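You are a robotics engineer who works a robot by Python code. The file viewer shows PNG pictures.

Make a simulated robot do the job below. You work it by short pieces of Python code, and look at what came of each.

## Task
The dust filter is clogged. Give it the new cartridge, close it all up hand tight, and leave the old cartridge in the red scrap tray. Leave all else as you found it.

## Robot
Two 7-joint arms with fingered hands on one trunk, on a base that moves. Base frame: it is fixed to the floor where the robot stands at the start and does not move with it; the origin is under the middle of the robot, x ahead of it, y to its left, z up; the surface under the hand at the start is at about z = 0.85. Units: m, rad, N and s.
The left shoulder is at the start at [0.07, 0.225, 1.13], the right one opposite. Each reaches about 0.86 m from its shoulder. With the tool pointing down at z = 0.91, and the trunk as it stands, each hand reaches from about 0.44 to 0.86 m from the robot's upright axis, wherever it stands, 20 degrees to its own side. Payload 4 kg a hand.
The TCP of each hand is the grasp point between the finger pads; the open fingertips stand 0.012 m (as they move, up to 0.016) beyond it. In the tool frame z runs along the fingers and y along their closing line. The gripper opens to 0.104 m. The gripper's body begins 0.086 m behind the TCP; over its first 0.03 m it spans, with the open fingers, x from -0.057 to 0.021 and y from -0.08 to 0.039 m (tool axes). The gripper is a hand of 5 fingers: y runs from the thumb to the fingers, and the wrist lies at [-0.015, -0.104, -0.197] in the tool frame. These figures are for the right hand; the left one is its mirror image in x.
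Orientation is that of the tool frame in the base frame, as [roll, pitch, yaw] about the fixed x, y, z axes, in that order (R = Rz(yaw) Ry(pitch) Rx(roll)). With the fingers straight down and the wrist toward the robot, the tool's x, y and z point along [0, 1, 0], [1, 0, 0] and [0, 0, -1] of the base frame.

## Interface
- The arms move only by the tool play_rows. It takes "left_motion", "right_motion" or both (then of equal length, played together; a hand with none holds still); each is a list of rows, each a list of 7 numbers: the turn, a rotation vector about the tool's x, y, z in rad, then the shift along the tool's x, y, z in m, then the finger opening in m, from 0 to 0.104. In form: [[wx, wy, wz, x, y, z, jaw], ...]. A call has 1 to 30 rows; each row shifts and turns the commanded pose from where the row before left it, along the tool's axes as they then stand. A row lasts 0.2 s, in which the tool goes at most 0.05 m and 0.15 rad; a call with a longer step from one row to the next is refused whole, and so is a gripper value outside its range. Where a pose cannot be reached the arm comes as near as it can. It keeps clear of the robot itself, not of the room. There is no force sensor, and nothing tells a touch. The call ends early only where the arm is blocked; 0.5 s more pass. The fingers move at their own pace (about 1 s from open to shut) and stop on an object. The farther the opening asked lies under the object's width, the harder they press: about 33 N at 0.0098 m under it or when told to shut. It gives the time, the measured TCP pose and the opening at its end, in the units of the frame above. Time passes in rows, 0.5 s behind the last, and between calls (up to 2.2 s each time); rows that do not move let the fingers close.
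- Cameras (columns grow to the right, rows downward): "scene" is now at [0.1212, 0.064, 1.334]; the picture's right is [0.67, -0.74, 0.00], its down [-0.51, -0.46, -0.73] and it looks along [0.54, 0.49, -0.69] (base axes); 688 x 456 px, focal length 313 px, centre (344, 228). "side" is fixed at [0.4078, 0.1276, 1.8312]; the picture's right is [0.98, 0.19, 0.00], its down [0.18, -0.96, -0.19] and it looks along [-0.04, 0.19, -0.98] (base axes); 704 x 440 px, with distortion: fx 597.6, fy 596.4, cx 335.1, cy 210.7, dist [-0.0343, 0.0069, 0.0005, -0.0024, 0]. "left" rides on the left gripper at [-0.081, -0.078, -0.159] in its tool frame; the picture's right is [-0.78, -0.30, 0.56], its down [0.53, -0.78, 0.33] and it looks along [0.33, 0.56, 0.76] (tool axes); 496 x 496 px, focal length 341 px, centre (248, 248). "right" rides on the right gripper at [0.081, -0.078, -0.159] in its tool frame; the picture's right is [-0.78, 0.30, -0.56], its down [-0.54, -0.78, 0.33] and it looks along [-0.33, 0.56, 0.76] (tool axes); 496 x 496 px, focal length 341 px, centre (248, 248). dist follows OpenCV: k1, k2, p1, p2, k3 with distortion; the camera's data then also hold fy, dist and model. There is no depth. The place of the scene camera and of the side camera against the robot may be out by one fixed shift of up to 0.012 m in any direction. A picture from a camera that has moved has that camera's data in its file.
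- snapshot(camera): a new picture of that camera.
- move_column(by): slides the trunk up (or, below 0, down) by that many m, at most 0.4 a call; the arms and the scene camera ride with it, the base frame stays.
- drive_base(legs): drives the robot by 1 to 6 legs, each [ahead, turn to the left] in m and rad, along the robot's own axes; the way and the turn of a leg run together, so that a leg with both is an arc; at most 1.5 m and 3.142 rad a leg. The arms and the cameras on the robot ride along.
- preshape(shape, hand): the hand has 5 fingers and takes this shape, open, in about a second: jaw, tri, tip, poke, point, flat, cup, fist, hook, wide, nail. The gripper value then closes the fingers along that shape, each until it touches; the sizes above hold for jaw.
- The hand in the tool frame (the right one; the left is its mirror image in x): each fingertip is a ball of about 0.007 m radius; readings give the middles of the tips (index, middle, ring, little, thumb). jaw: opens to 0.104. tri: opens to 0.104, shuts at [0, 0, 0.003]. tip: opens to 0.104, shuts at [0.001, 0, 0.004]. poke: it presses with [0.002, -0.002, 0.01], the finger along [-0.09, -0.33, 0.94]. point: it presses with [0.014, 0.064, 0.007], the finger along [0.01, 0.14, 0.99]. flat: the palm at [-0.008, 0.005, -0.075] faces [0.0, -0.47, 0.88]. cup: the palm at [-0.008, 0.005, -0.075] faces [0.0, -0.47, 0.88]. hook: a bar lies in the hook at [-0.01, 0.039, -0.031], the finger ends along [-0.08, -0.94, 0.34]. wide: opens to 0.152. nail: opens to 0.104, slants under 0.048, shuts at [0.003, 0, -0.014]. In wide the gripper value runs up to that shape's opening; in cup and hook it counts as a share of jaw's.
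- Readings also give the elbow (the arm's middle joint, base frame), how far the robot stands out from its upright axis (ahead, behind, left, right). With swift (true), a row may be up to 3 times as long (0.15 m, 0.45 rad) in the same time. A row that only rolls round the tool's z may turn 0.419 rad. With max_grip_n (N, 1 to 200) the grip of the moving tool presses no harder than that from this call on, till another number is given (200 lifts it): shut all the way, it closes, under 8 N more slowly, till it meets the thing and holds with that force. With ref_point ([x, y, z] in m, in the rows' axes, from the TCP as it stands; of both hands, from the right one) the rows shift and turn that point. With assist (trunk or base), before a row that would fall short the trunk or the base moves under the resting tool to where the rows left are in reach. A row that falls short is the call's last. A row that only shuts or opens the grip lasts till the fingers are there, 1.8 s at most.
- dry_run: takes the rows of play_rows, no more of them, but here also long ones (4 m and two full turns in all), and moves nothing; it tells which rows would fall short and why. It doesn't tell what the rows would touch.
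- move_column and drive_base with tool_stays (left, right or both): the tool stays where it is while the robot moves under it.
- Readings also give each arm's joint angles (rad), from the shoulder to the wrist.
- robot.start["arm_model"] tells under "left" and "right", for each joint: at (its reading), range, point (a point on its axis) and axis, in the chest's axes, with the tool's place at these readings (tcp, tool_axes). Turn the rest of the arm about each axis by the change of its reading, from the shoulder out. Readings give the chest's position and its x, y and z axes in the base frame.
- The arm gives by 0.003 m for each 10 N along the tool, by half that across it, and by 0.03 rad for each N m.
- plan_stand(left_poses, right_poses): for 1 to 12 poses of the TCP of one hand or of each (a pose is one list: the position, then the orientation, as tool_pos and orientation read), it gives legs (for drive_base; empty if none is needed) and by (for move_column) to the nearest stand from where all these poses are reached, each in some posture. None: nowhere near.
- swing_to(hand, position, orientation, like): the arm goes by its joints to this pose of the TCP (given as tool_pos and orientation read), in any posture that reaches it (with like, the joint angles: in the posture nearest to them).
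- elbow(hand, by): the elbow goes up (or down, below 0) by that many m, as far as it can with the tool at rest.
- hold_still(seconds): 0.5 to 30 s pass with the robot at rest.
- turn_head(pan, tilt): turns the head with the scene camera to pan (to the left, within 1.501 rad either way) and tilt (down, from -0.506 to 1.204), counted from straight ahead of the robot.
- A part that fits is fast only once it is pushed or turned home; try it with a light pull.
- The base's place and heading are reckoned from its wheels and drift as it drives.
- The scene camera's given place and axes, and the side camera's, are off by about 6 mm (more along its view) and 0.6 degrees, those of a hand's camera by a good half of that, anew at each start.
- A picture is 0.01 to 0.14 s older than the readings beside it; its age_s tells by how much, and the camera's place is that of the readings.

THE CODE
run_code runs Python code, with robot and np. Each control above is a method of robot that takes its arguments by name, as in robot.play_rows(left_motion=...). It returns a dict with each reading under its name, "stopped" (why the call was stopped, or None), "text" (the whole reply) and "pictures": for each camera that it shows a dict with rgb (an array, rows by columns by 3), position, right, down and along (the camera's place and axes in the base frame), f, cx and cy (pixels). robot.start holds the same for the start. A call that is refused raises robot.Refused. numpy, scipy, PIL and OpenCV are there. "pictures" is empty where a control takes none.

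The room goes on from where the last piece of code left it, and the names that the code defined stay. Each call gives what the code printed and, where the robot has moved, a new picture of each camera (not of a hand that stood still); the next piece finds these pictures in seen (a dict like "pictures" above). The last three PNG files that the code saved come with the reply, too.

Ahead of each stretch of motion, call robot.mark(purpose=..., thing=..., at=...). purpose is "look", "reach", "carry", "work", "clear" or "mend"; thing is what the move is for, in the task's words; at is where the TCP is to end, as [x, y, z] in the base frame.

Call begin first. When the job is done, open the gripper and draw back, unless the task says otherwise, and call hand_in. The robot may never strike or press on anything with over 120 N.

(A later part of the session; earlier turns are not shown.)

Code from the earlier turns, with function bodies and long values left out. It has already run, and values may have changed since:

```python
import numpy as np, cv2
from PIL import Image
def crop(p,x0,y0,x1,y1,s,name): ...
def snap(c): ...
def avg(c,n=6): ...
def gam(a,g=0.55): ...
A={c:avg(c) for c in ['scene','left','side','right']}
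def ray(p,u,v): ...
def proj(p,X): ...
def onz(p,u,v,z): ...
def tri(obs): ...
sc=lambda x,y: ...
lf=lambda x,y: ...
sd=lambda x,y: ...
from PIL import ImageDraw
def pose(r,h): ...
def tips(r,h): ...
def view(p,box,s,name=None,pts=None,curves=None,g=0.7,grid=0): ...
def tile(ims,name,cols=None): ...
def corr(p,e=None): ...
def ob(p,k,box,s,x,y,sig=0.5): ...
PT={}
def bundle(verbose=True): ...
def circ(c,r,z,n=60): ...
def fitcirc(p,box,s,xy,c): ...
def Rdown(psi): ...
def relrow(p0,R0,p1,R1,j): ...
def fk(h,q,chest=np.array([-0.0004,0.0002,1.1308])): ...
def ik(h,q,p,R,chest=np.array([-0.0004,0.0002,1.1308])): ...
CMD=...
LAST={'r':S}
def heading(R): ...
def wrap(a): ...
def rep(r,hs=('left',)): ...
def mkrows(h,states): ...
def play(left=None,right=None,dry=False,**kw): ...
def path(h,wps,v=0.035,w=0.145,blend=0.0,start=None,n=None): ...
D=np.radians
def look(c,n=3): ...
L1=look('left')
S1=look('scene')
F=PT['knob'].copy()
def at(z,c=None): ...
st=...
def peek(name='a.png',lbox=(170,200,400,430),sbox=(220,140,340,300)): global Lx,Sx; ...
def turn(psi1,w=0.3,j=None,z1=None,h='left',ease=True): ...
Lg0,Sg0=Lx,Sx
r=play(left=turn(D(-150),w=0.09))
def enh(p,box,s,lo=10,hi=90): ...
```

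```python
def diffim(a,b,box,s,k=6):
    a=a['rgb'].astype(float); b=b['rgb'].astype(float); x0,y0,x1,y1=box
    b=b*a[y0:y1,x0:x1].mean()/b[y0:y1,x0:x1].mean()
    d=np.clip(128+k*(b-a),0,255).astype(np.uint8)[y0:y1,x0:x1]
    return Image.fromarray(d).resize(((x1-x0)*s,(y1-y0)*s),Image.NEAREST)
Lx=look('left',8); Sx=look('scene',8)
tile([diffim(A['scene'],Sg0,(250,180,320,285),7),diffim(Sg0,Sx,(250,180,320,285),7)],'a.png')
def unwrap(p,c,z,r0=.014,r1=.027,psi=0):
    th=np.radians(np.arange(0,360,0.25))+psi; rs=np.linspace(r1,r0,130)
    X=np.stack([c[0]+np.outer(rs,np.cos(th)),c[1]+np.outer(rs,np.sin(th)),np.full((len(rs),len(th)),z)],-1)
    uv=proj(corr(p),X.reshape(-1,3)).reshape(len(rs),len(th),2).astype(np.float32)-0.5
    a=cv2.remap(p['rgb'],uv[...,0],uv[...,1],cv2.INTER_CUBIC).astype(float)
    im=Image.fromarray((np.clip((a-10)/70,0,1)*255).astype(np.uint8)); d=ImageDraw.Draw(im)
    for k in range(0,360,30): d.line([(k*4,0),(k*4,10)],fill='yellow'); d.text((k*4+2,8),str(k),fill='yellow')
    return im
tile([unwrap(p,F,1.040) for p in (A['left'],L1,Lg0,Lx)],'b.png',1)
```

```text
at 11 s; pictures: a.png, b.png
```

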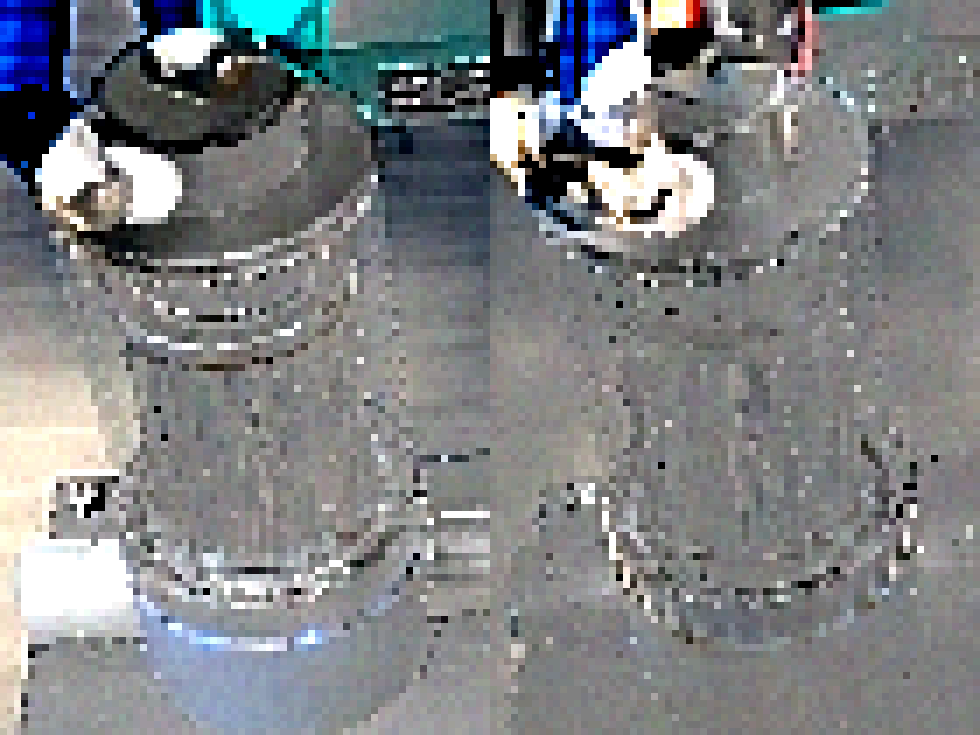

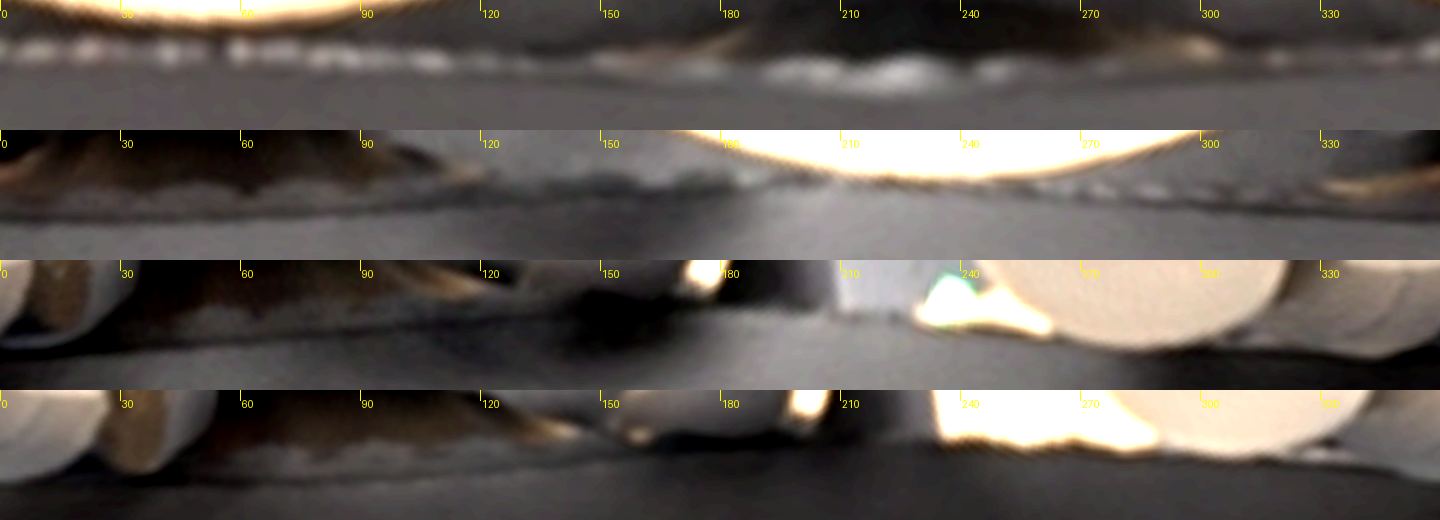

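```python
r=play(left=turn(D(5),w=0.3)); print(r['left_fingertips'], r['left_joint angles'])
Sp=Sx; peek()
diffim(Sp,Sx,(250,180,320,285),7).save('b.png')
```

```text
t=13.4 left pos [0.3341 0.3842 1.0379] err_mm [ 3.3 -2.   1.4] psi 5 roterr [-0.002 -0.008  0.001] w 0.0264 stopped None
[[-0.0089, 0.0221, 0.0043], [0.009, 0.0228, 0.0042], [0.0247, -0.003, -0.0649], [0.0371, -0.0049, -0.071], [0.0003, -0.0244, 0.0027]] [0.565, 2.525, -0.614, 2.466, 1.902, -0.501, 0.503]
at 13 s; pictures: scene, left, side, a.png, b.png
```

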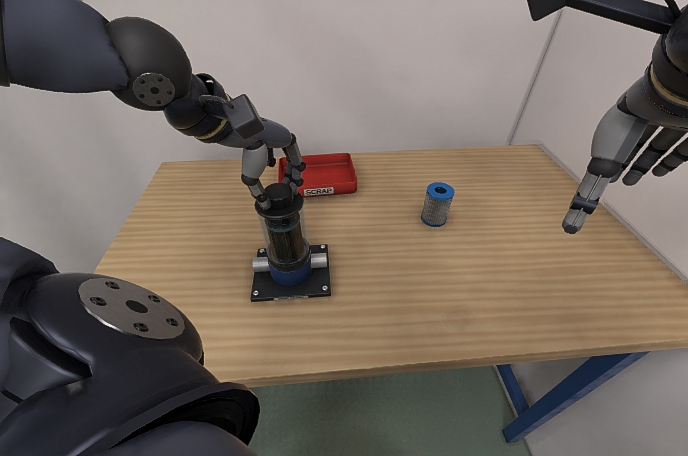

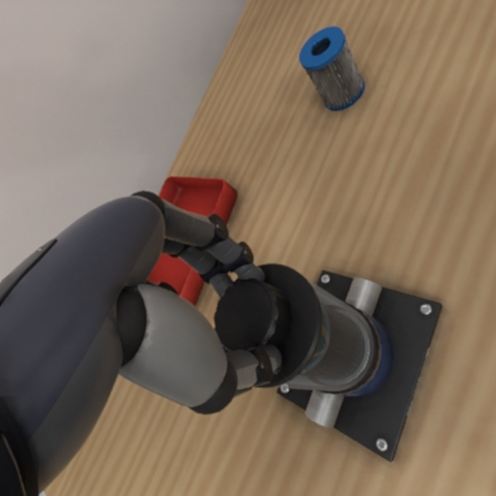

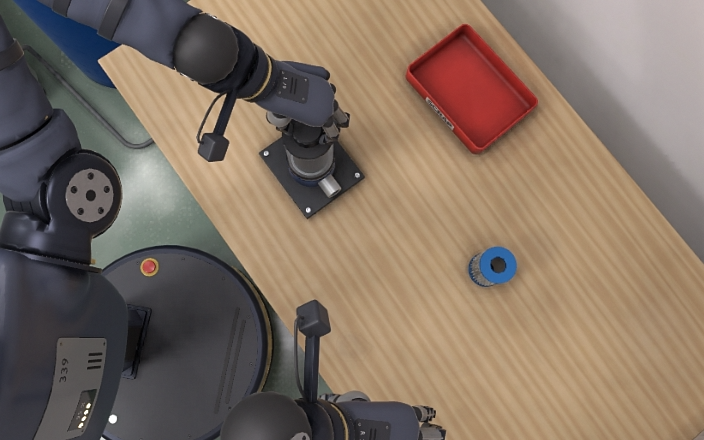

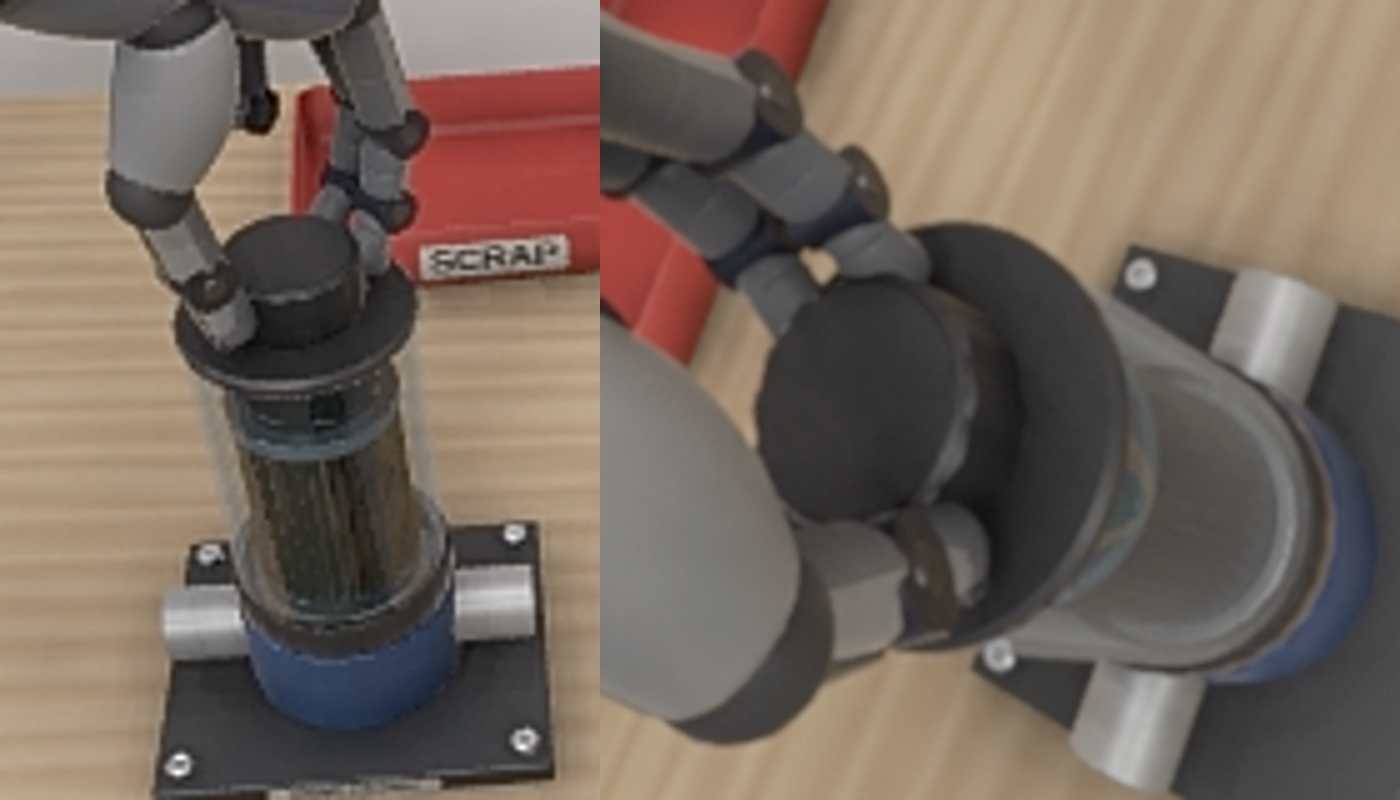

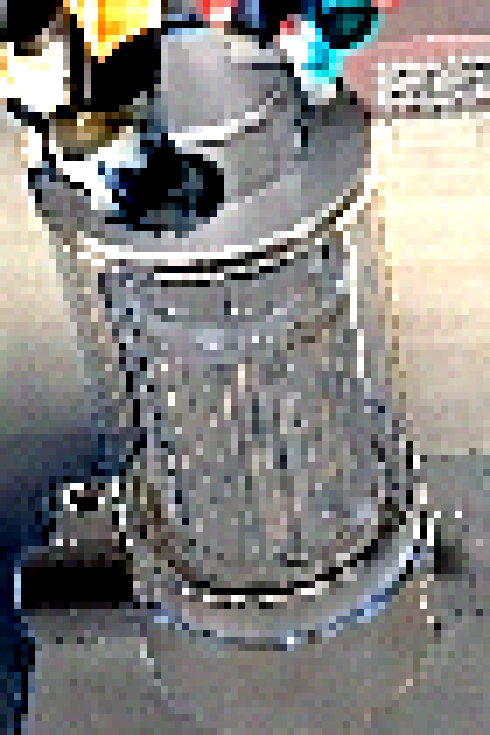

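```python
def screw(p,name,rad=6):
    u,v=proj(corr(p),PT[name])[0]
    for it in range(4):
        x0,y0=int(u)-rad,int(v)-rad
        a=p['rgb'][y0:y0+2*rad+1,x0:x0+2*rad+1].astype(float)
        g=a.min(2); yy,xx=np.mgrid[y0:y0+2*rad+1,x0:x0+2*rad+1]+0.5
        m=(np.hypot(xx-u,yy-v)<=rad)
        lo=np.percentile(g[m],25); hi=np.percentile(g[m],90)
        w=np.clip((g-lo)/(hi-lo+1e-6)*2-0.5,0,1)*m
        u,v=(w*xx).sum()/w.sum(),(w*yy).sum()/w.sum()
    return u,v
SC=['front-left','front-right','back-left','back-right']
L2=Lx
for p,nm,skip in ((A['left'],'A',''),(L1,'L1','front-right'),(Lg0,'Lg0','front-right'),(L2,'L2','back-left')):
    for n in SC:
        if n==skip: continue
        uv=np.array(screw(p,n,7)); print(nm,n,uv.round(1),(uv-proj(corr(p),PT[n])[0]).round(1),((onz(corr(p),*uv,PT[n][2])-PT[n])*1e3).round(1))
for p in (A['scene'],S1,Sg0,Sp,Sx):
    print(p['position'],p['along'],[ (np.array(screw(p,n,4))-proj(corr(p),PT[n])[0]).round(1) for n in SC[:2]])
print(LAST['r']['text'])
```

```text
A front-left [388.4 431.5] [ 0.2 -0.1] [ 0.  -0.3  0. ]
A front-right [411.6 328. ] [-0.   0.3] [-0.3  0.2  0. ]
A back-left [309.8 396.2] [-0.   0.1] [-0.1  0.1  0. ]
A back-right [333.9 307.7] [0.  0.1] [-0.2  0.   0. ]
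L1 front-left [335.2 285.1] [-0.2 -0.3] [-0.4 -0.1  0. ]
L1 back-left [430.5 314.6] [-0.  -0.1] [-0.1  0.   0. ]
L1 back-right [390.5 440.4] [0.1 0.1] [0.1 0.1 0. ]
Lg0 front-left [325.  278.6] [ 0.9 -1.2] [-0.8  1.4  0. ]
Lg0 back-left [425.7 309.2] [ 1.4 -1.4] [-0.7  1.6  0. ]
Lg0 back-right [381.2 445.1] [ 1.1 -1.1] [-0.5  1.3  0. ]
L2 front-left [382.1 445.1] [-0.3 -2.5] [ 1.8 -0.6  0. ]
L2 front-right [426.3 309.3] [-0.3 -2.4] [ 2.  -0.8  0. ]
L2 back-right [325.6 278.9] [-0.5 -2. ] [ 2.3 -0.3  0. ]
[0.1212 0.064  1.334 ] [ 0.5398  0.4864 -0.687 ] [array([0. , 0.2]), array([0.1, 0.1])]
[0.1213 0.0639 1.3335] [ 0.5398  0.4865 -0.687 ] [array([0.1, 0. ]), array([0.1, 0.2])]
[0.1214 0.064  1.3335] [ 0.5397  0.4864 -0.6871] [array([0.1, 0. ]), array([0.1, 0.1])]
[0.1214 0.064  1.3334] [ 0.5398  0.4863 -0.6871] [array([ 0.1, -0.1]), array([0.1, 0.3])]
[0.1223 0.0636 1.3332] [ 0.5391  0.4868 -0.6873] [array([-0.2,  0. ]), array([-0. ,  0.2])]
time: 13.4
left_tool_pos: [0.3341, 0.3842, 1.0379]
left_orientation: [3.134, 0.003, 1.659]
left_gripper_width: 0.0264
left_shape: tri
left_fingertips: [[-0.0089, 0.0221, 0.0043], [0.009, 0.0228, 0.0042], [0.0247, -0.003, -0.0649], [0.0371, -0.0049, -0.071], [0.0003, -0.0244, 0.0027]]
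left_joint angles: [0.565, 2.525, -0.614, 2.466, 1.902, -0.501, 0.503]
left_elbow: [-0.0536, 0.4256, 1.3611]
right_tool_pos: [0.4826, 0.0478, 1.1234]
right_orientation: [-3.14, 0.0, 1.57]
right_gripper_width: 0.1037
right_shape: jaw
right_fingertips: [[0.0055, 0.058, 0.003], [-0.0109, 0.0587, 0.0045], [-0.0278, 0.0598, 0.0003], [-0.0432, 0.0571, -0.0191], [-0.0011, -0.0593, 0.002]]
right_joint angles: [2.066, 0.213, -1.504, 1.738, -1.709, 1.628, -1.625]
right_elbow: [0.3561, -0.2744, 1.2899]
left joints allow a turn about the tool's z of: [2.269, -0.175]
trunk travel left (down, up): [-0.625, 0.315]
robot x, y, heading: [0.0015, -0.002, -0.004]
stands out: [0.558, 0.27, 0.502, 0.329]
chest position: [0.0015, -0.0009, 1.1287]
chest axes: [[1.0, 0.0001, -0.001], [-0.0001, 1.0, 0.0002], [0.001, -0.0002, 1.0]]
head pan, tilt: [0.733, 0.757]
at 13 s; pictures: none, as the robot has not moved
```

```python
F=np.array([0.3315,0.3857,1.041])
def roll(p,psi0,psi1,j,w=0.4,p1=None,j1=None,first=0.14,last=0.14):
    """roll about the vertical; any small shift p->p1 is made in the first and last (short) rows"""
    s=np.sign(psi1-psi0); a,b=psi0+s*first,psi1-s*last
    n=max(1,int(np.ceil(abs(b-a)/w))); p=np.array(p,float); p1=p if p1 is None else np.array(p1,float); pm=(p+p1)/2
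    out=[(pm,a,j)]+[(pm,a+(b-a)*k/n,j) for k in range(1,n+1)]+[(p1,psi1,j if j1 is None else j1)]
    return out
def regrip(psi1,z1,jo,jc,c=None):
    c0=CMD['left']; p1=at(z1,c)
    return [(c0['p'],c0['psi'],jo)]+roll(c0['p'],c0['psi'],psi1,jo,0.41,p1)+[(p1,psi1,jo),(p1,psi1,jc)]
def rise(p0,p1,box=(268,208,302,221)):
    x0,y0,x1,y1=box
    a=cv2.GaussianBlur(p0['rgb'].astype(np.float32).mean(2),(0,0),0.8); b=cv2.GaussianBlur(p1['rgb'].astype(np.float32).mean(2),(0,0),0.8)
    # lid rim: sample a radial profile for a range of heights
    th=np.radians(np.arange(215,300,2.)); best=[]
    def prof(p,g,dz):
        X=np.array([[F[0]+.037*np.cos(t),F[1]+.037*np.sin(t),1.021+dz+h] for h in np.arange(-.005,.0051,.0005) for t in th])
        uv=(proj(corr(p),X)-0.5).astype(np.float32); v=cv2.remap(g,uv[None,:,0],uv[None,:,1],cv2.INTER_CUBIC).reshape(-1,len(th)); v=v-v.mean(0); return v/np.linalg.norm(v)
    r0=prof(p0,a,0); zs=np.arange(-.004,.014,.0001); sc_=[(r0*prof(p1,b,z)).sum() for z in zs]
    return round(zs[int(np.argmax(sc_))]*1e3,1),round(float(max(sc_)),2)
print('rise so far',rise(A['scene'],S1),rise(A['scene'],Sg0),rise(A['scene'],Sp),rise(A['scene'],Sx))
robot.mark(purpose='work',thing='filter bowl (unscrew)',at=list(at(1.042)))
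r=play(left=regrip(D(-178),1.0385,0.056,0.0)); print(r['left_fingertips'])
if not r['stopped']:
    r=play(left=roll(at(1.0385),D(-178),D(2),0.0,0.3,at(1.0425))); print(r['left_fingertips'], r['left_joint angles'])
peek(); print(rise(A['scene'],Sx))
```

```text
rise so far (np.float64(-0.1), 0.99) (np.float64(-0.3), 0.98) (np.float64(-0.3), 0.97) (np.float64(1.3), 0.97)
t=20.4 left pos [0.3324 0.3855 1.0378] err_mm [ 0.9 -0.2 -0.7] psi -178 roterr [-0.002 -0.002  0.001] w 0.0296 stopped None
[[-0.009, 0.0219, 0.0044], [0.0096, 0.0213, 0.0033], [0.0249, -0.0075, -0.0596], [0.0361, -0.0071, -0.0659], [0.0003, -0.0262, 0.003]]
t=23.3 left pos [0.3334 0.3844 1.0398] err_mm [ 1.9 -1.3 -2.7] psi 2 roterr [-0.001 -0.009  0.008] w 0.0276 stopped None
[[-0.009, 0.0219, 0.0044], [0.0114, 0.0217, 0.0035], [0.0253, -0.0044, -0.0649], [0.037, -0.0062, -0.0699], [0.0022, -0.0256, 0.003]] [2.487, 1.904, -1.827, 2.456, 1.491, -1.642, 0.593]
(np.float64(2.8), 0.98)
at 23 s; pictures: scene, side, a.png
```

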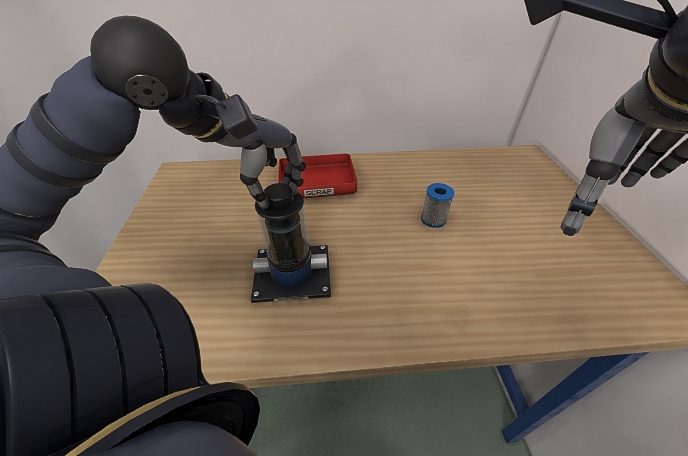

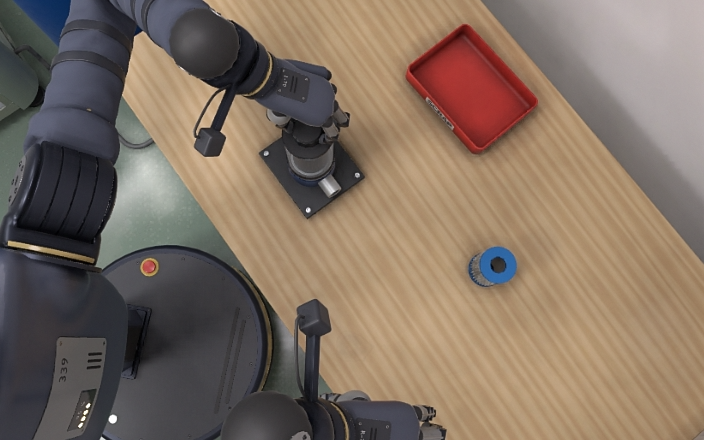

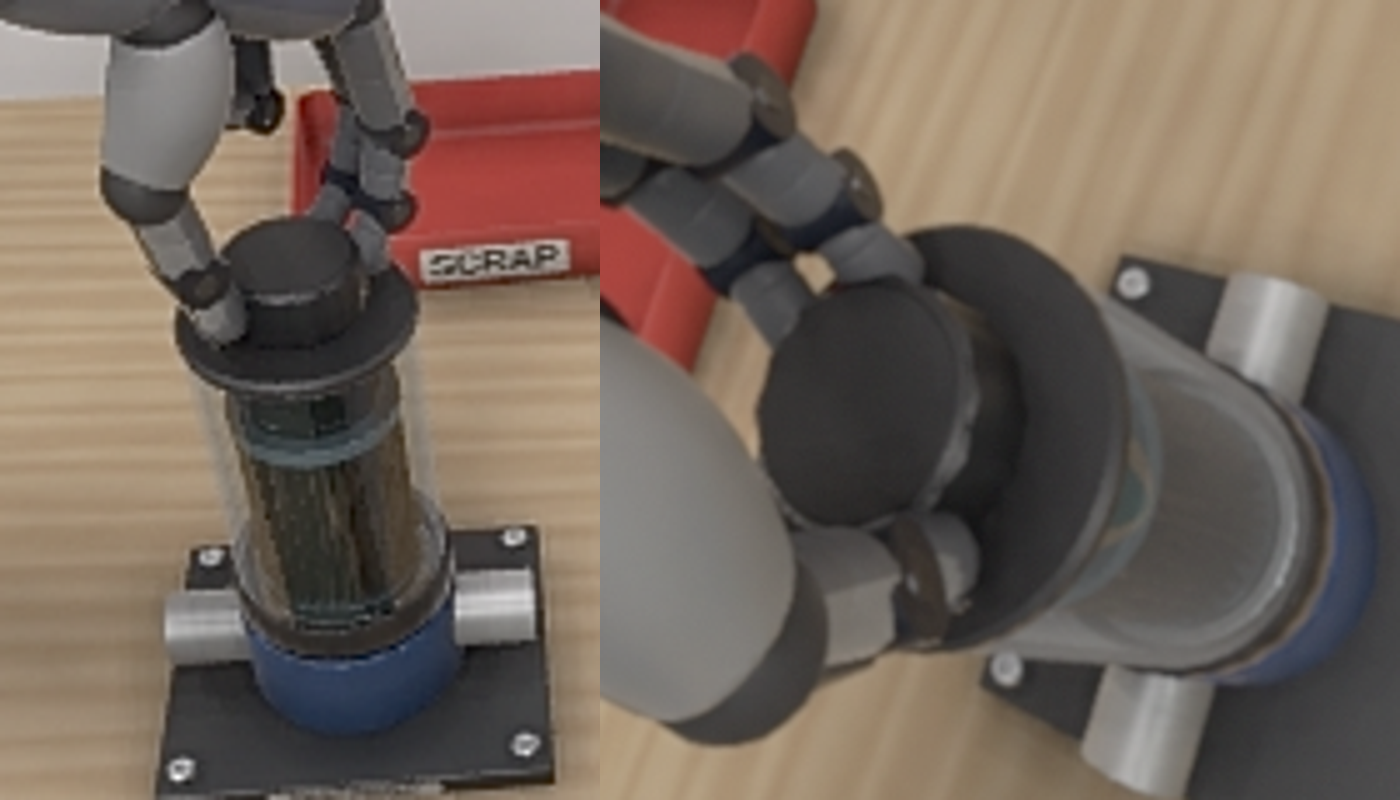

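```python
r=play(left=regrip(D(-178),1.040,0.056,0.0)); print(r['left_fingertips'], r['left_joint angles'])
if not r['stopped']:
    r=play(left=roll(at(1.040),D(-178),D(2),0.0,0.3,at(1.0445))); print(r['left_fingertips'], r['left_joint angles'])
peek(); print(rise(A['scene'],Sx))
```

```text
t=28.8 left pos [0.3302 0.3841 1.0398] err_mm [-1.3 -1.6 -0.2] psi -178 roterr [-0.004 -0.002  0.002] w 0.0311 stopped None
[[-0.0088, 0.0214, 0.0038], [0.0092, 0.0205, 0.0043], [0.0247, -0.006, -0.0636], [0.0358, -0.0065, -0.0691], [0.0006, -0.0273, 0.0037]] [2.625, 1.117, -2.548, 1.885, 2.327, -2.012, -2.498]
t=31.6 left pos [0.3331 0.3874 1.0423] err_mm [ 1.6  1.7 -2.2] psi 2 roterr [-0.01  -0.004  0.005] w 0.0272 stopped None
[[-0.0094, 0.0232, 0.004], [0.0078, 0.0219, 0.0046], [0.0255, -0.0053, -0.0648], [0.0369, -0.0057, -0.0711], [-0.003, -0.0251, 0.0025]] [2.431, 1.901, -1.773, 2.443, 1.51, -1.628, 0.586]
(np.float64(4.2), 0.96)
at 32 s; pictures: scene, left, side, a.png
```

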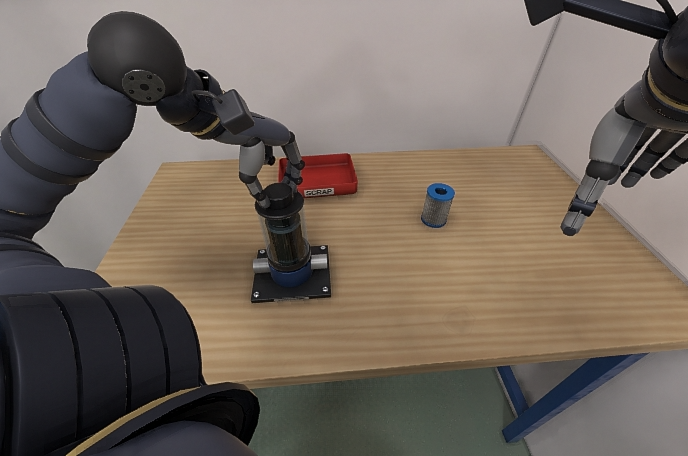

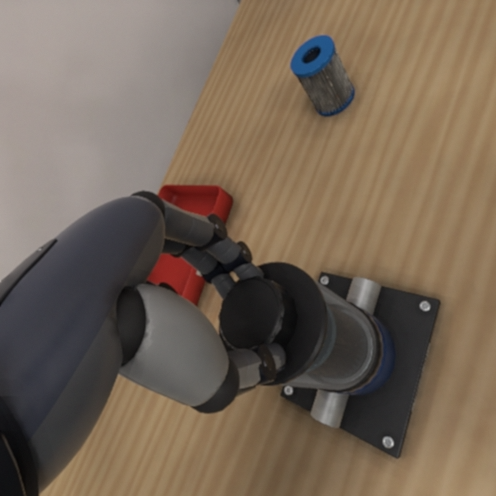

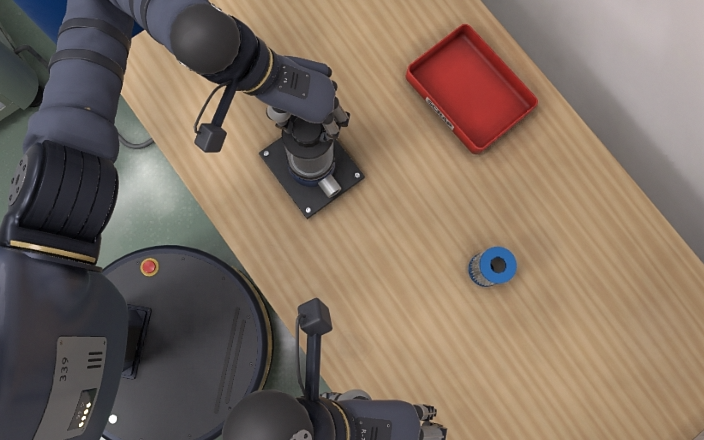

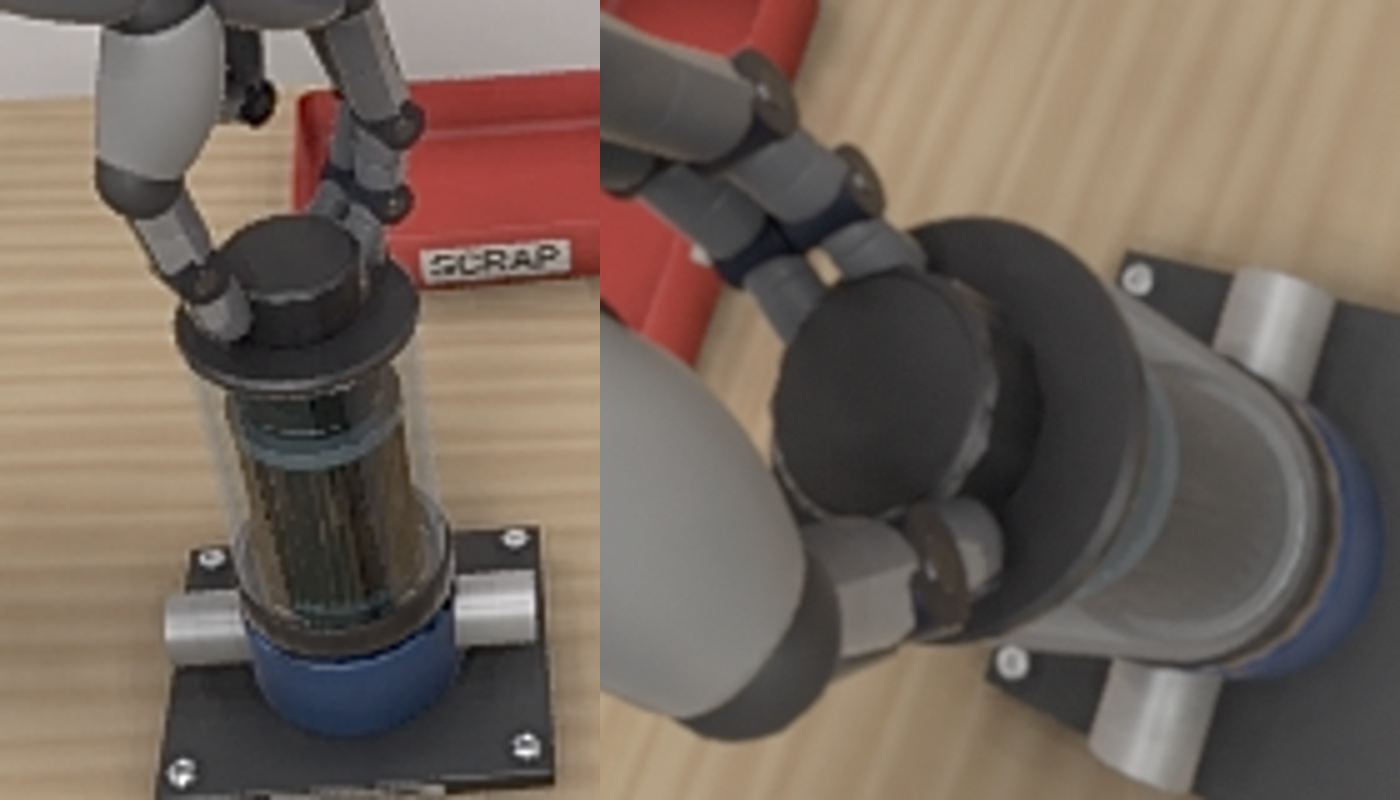

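```python
r=play(left=regrip(D(-175),1.0415,0.056,0.0)); print(r['left_fingertips'], r['left_joint angles'])
if not r['stopped']:
    r=play(left=roll(at(1.0415),D(-175),D(2),0.0,0.3,at(1.0465))); print(r['left_fingertips'], r['left_joint angles'])
peek(); print(rise(A['scene'],Sx))
```

```text
t=36.9 left pos [0.3318 0.3852 1.0413] err_mm [ 0.3 -0.5 -0.2] psi -175 roterr [ 0.002 -0.     0.001] w 0.0293 stopped None
[[-0.009, 0.0219, 0.0038], [0.0103, 0.0224, 0.0028], [0.0253, -0.0072, -0.061], [0.036, -0.0074, -0.0659], [0.0004, -0.0261, 0.0032]] [2.628, 1.124, -2.545, 1.871, 2.344, -2.016, -2.452]
t=39.7 left pos [0.3335 0.3861 1.0439] err_mm [ 2.   0.4 -2.6] psi 2 roterr [-0.007  0.001  0.009] w 0.0259 stopped None
[[-0.0103, 0.0235, 0.0038], [0.0083, 0.023, 0.0042], [0.0252, -0.0042, -0.0654], [0.0374, -0.0051, -0.0713], [0.0004, -0.0252, 0.0031]] [2.477, 1.887, -1.794, 2.436, 1.52, -1.656, 0.597]
(np.float64(5.5), 0.93)
at 40 s; pictures: scene, side, a.png
```

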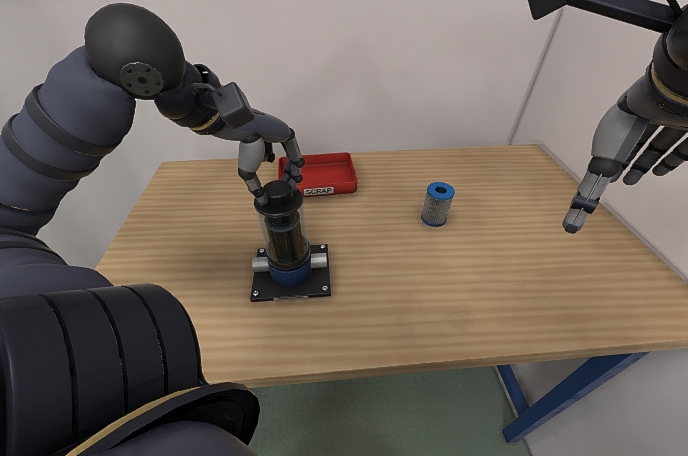

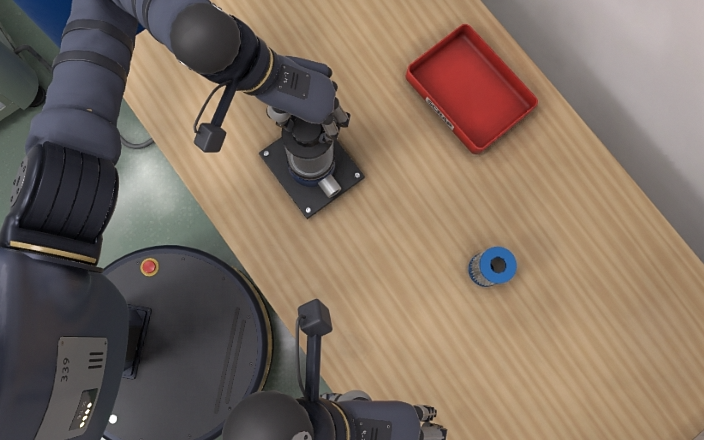

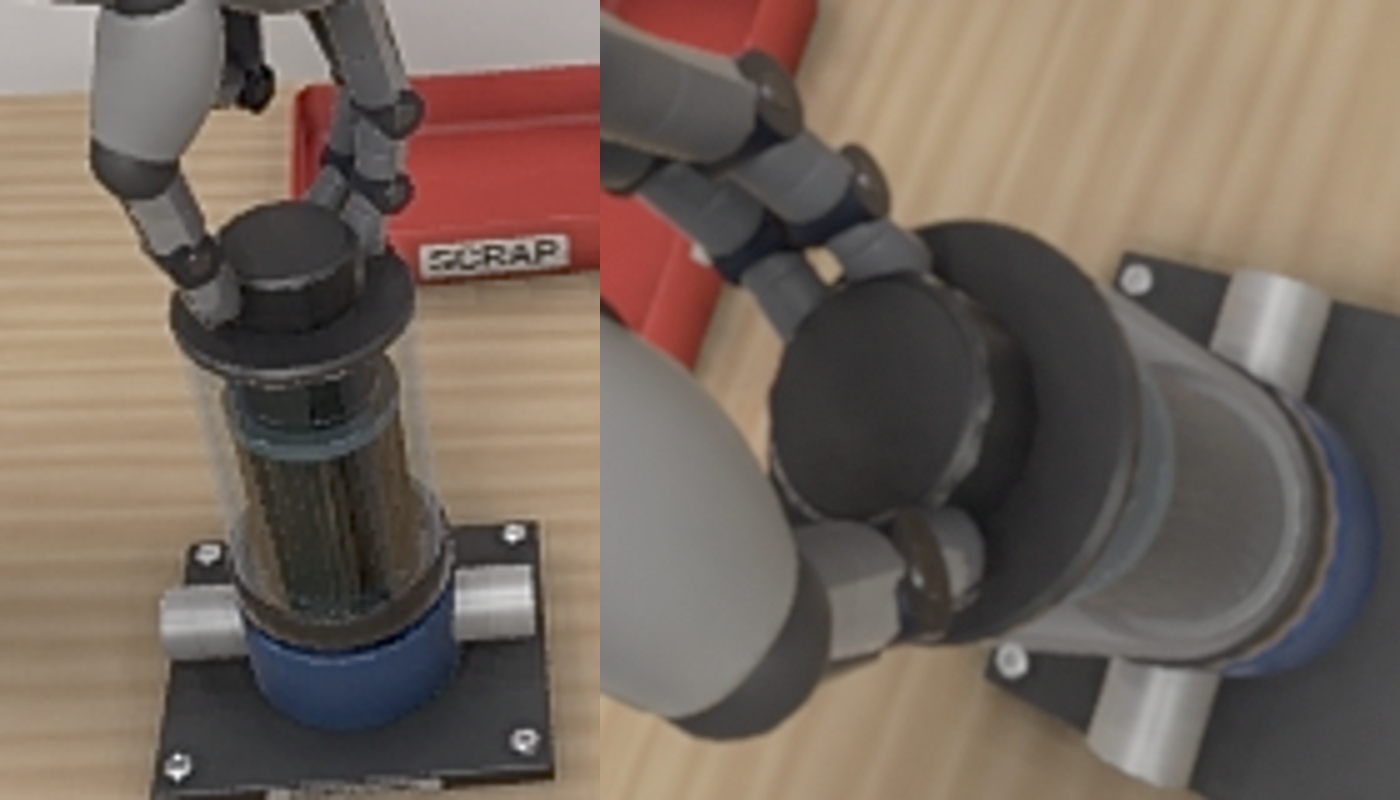

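```python
r=play(left=regrip(D(-175),1.043,0.056,0.0)); print(r['left_fingertips'], r['left_joint angles'])
if not r['stopped']:
    r=play(left=roll(at(1.043),D(-175),D(2),0.0,0.3,at(1.048))); print(r['left_fingertips'], r['left_joint angles'])
peek(); print(rise(A['scene'],Sx))
```

```text
t=44.6 left pos [0.331  0.3841 1.043 ] err_mm [-0.5 -1.6  0. ] psi -175 roterr [ 0.002 -0.     0.005] w 0.0348 stopped None
[[-0.0087, 0.0232, 0.0044], [0.0093, 0.0223, 0.004], [0.0248, -0.0067, -0.0554], [0.0355, -0.0079, -0.0632], [0.0002, -0.0274, 0.0026]] [2.635, 1.119, -2.552, 1.873, 2.351, -2.011, -2.45]
t=47.5 left pos [0.3317 0.3851 1.0479] err_mm [ 0.2 -0.6 -0.1] psi 2 roterr [-0.002 -0.006  0.009] w 0.0259 stopped None
[[-0.009, 0.0216, 0.0042], [0.0088, 0.0215, 0.0031], [0.0245, -0.0044, -0.0663], [0.0379, -0.0048, -0.0716], [0.0002, -0.027, 0.0034]] [2.501, 1.88, -1.808, 2.442, 1.517, -1.667, 0.604]
(np.float64(6.6), 0.92)
at 47 s; pictures: scene, left, side, a.png
```

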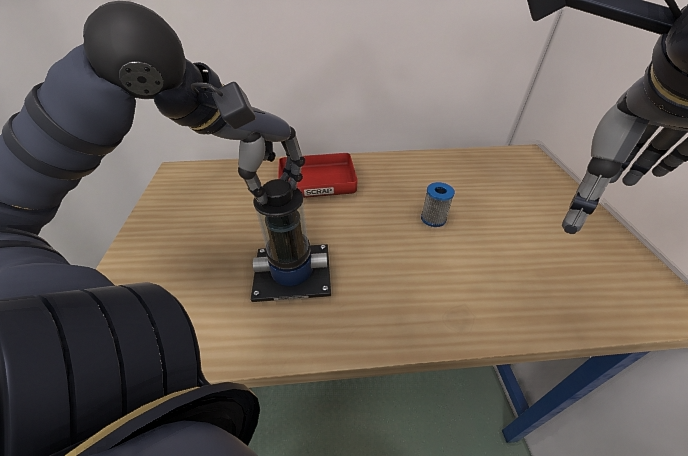

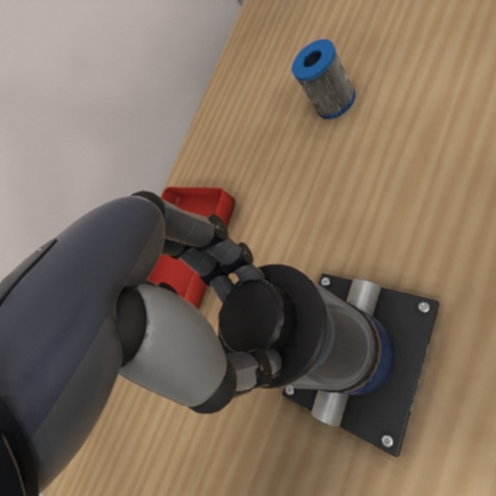

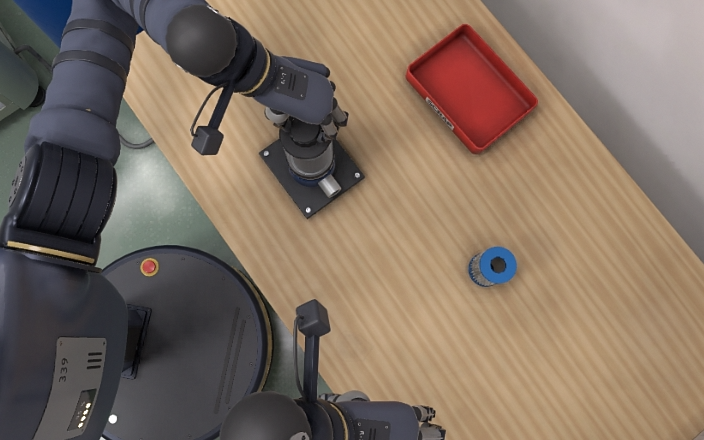

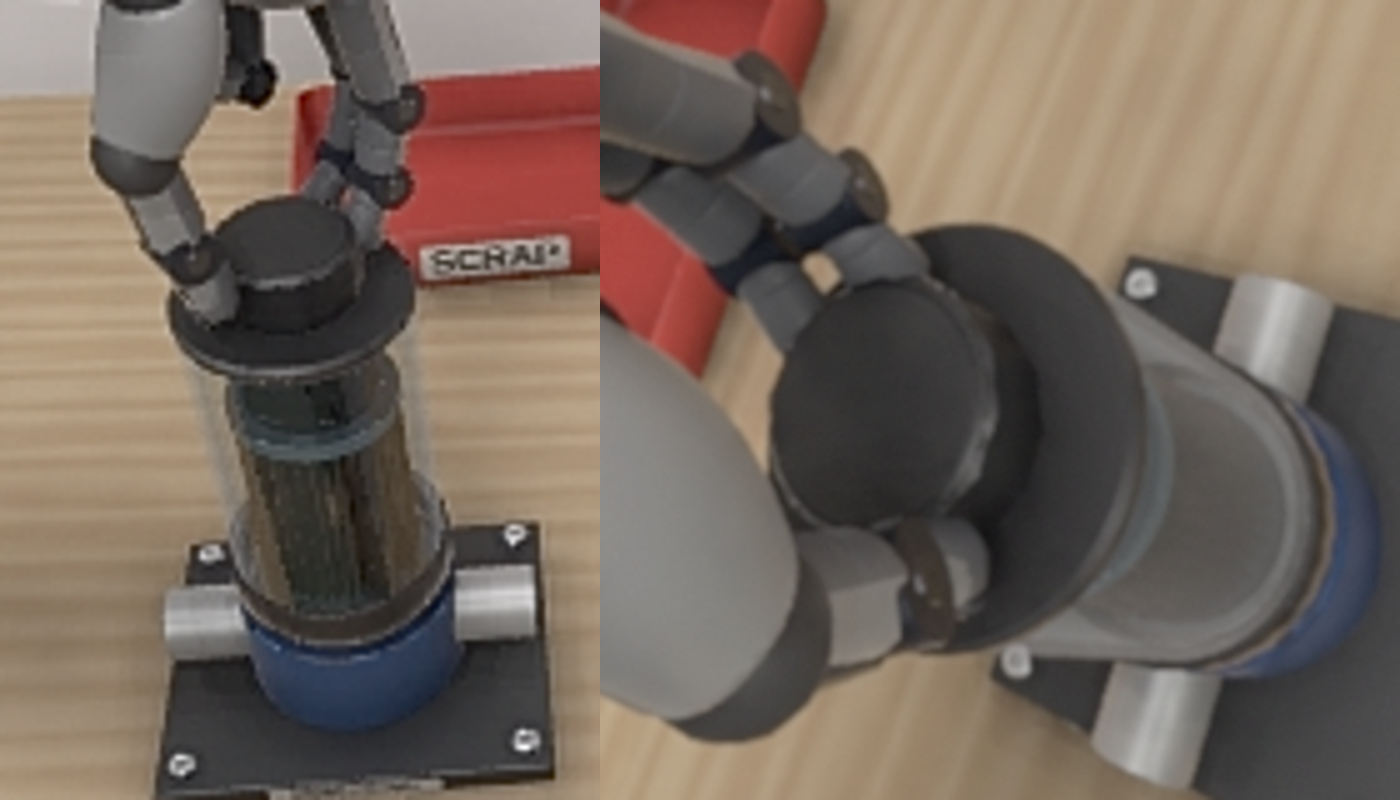

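```python
r=play(left=regrip(D(-175),1.0445,0.056,0.0)); print(r['left_fingertips'], r['left_joint angles'])
if not r['stopped']:
    r=play(left=roll(at(1.0445),D(-175),D(2),0.0,0.3,at(1.0495))); print(r['left_fingertips'], r['left_joint angles'])
peek(); print(rise(A['scene'],Sx))
```

```text
t=52.3 left pos [0.3311 0.3843 1.0442] err_mm [-0.4 -1.4 -0.3] psi -175 roterr [-0.     0.002  0.005] w 0.0328 stopped None
[[-0.0094, 0.023, 0.0049], [0.0089, 0.0217, 0.0042], [0.0247, -0.0071, -0.0573], [0.0357, -0.0082, -0.0649], [0.0002, -0.027, 0.0034]] [2.639, 1.115, -2.55, 1.868, 2.358, -2.019, -2.452]
t=55.2 left pos [0.3322 0.3851 1.0511] err_mm [ 0.7 -0.6  1.6] psi 2 roterr [ 0.001 -0.008  0.004] w 0.0273 stopped None
[[-0.0104, 0.0219, 0.0038], [0.0091, 0.0208, 0.0042], [0.0252, -0.0048, -0.0657], [0.0375, -0.0058, -0.0704], [0.0005, -0.0259, 0.0025]] [2.449, 1.871, -1.754, 2.436, 1.532, -1.655, 0.599]
(np.float64(9.4), 0.89)
at 55 s; pictures: scene, side, a.png
```

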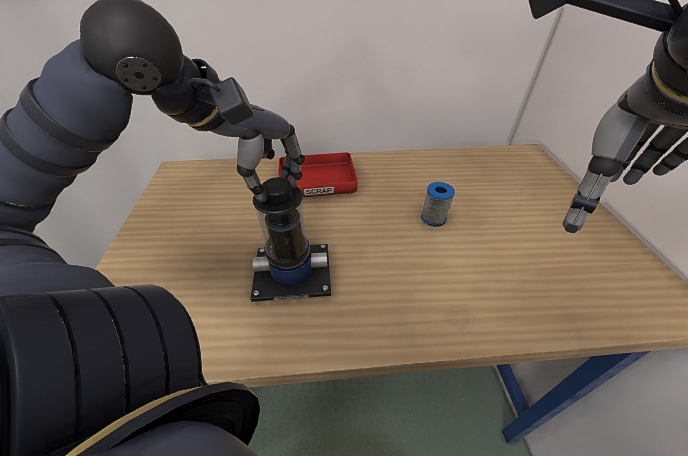

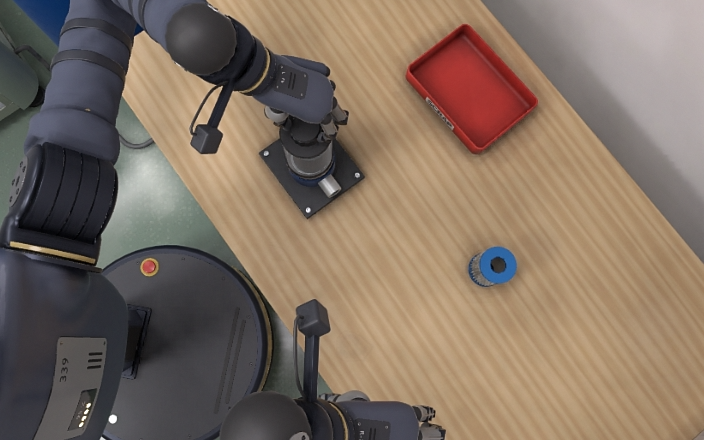

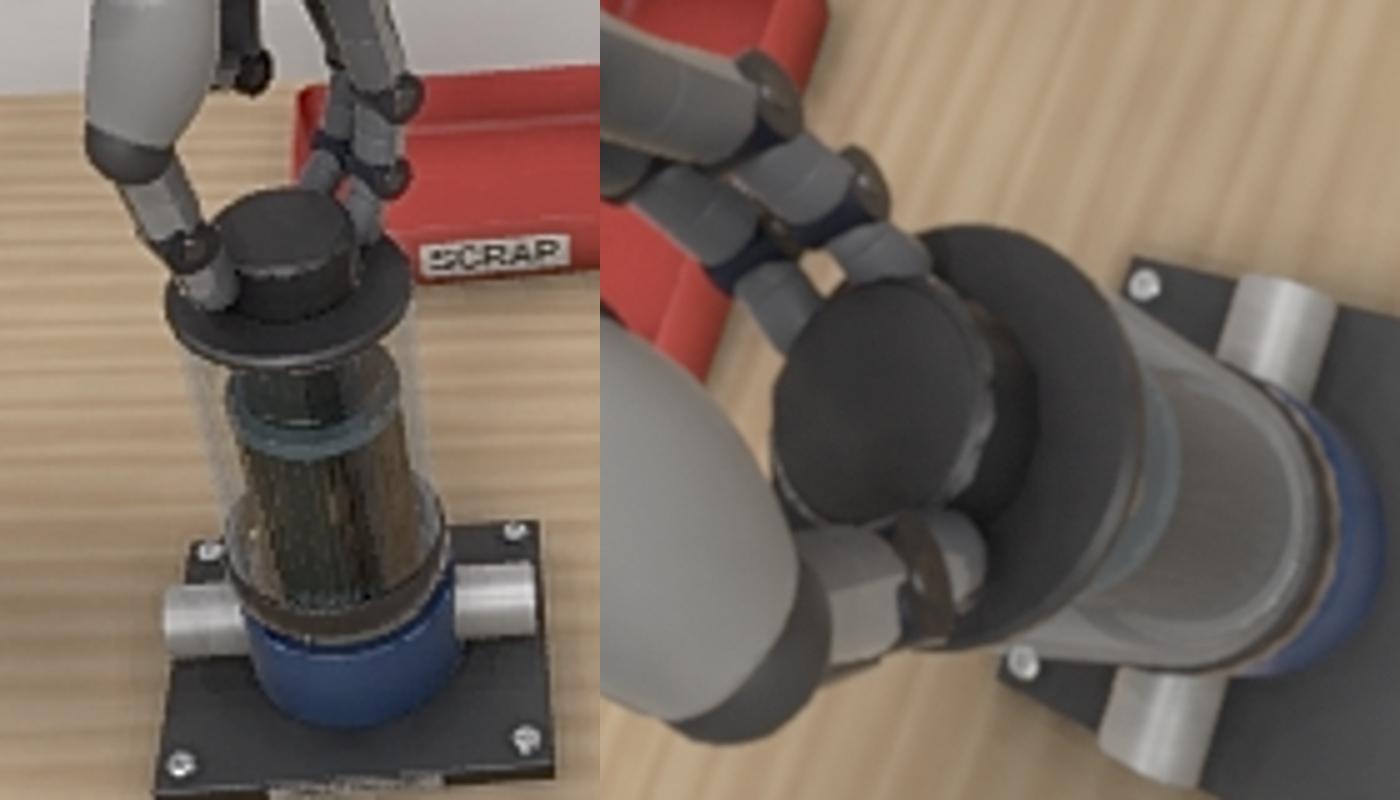

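```python
Lfree=Lx; Sfree=Sx
BOWL=np.array([0.245,0.54])
robot.mark(purpose='carry',thing='filter bowl',at=[BOWL[0],BOWL[1],0.988])
r=play(left=[(at(1.052),D(2),0.),(at(1.055),D(2),0.),(at(1.058),D(2),0.)]); print(r['left_fingertips'])
peek()
```

```text
t=56.7 left pos [0.3311 0.3858 1.0594] err_mm [-0.4  0.1  1.4] psi 2 roterr [ 0.    -0.007  0.001] w 0.0272 stopped None
[[-0.0091, 0.022, 0.0043], [0.0091, 0.0208, 0.0042], [0.0252, -0.0048, -0.0657], [0.0375, -0.0058, -0.0704], [0.0005, -0.0259, 0.0025]]
at 57 s; pictures: scene, left, side, a.png
```

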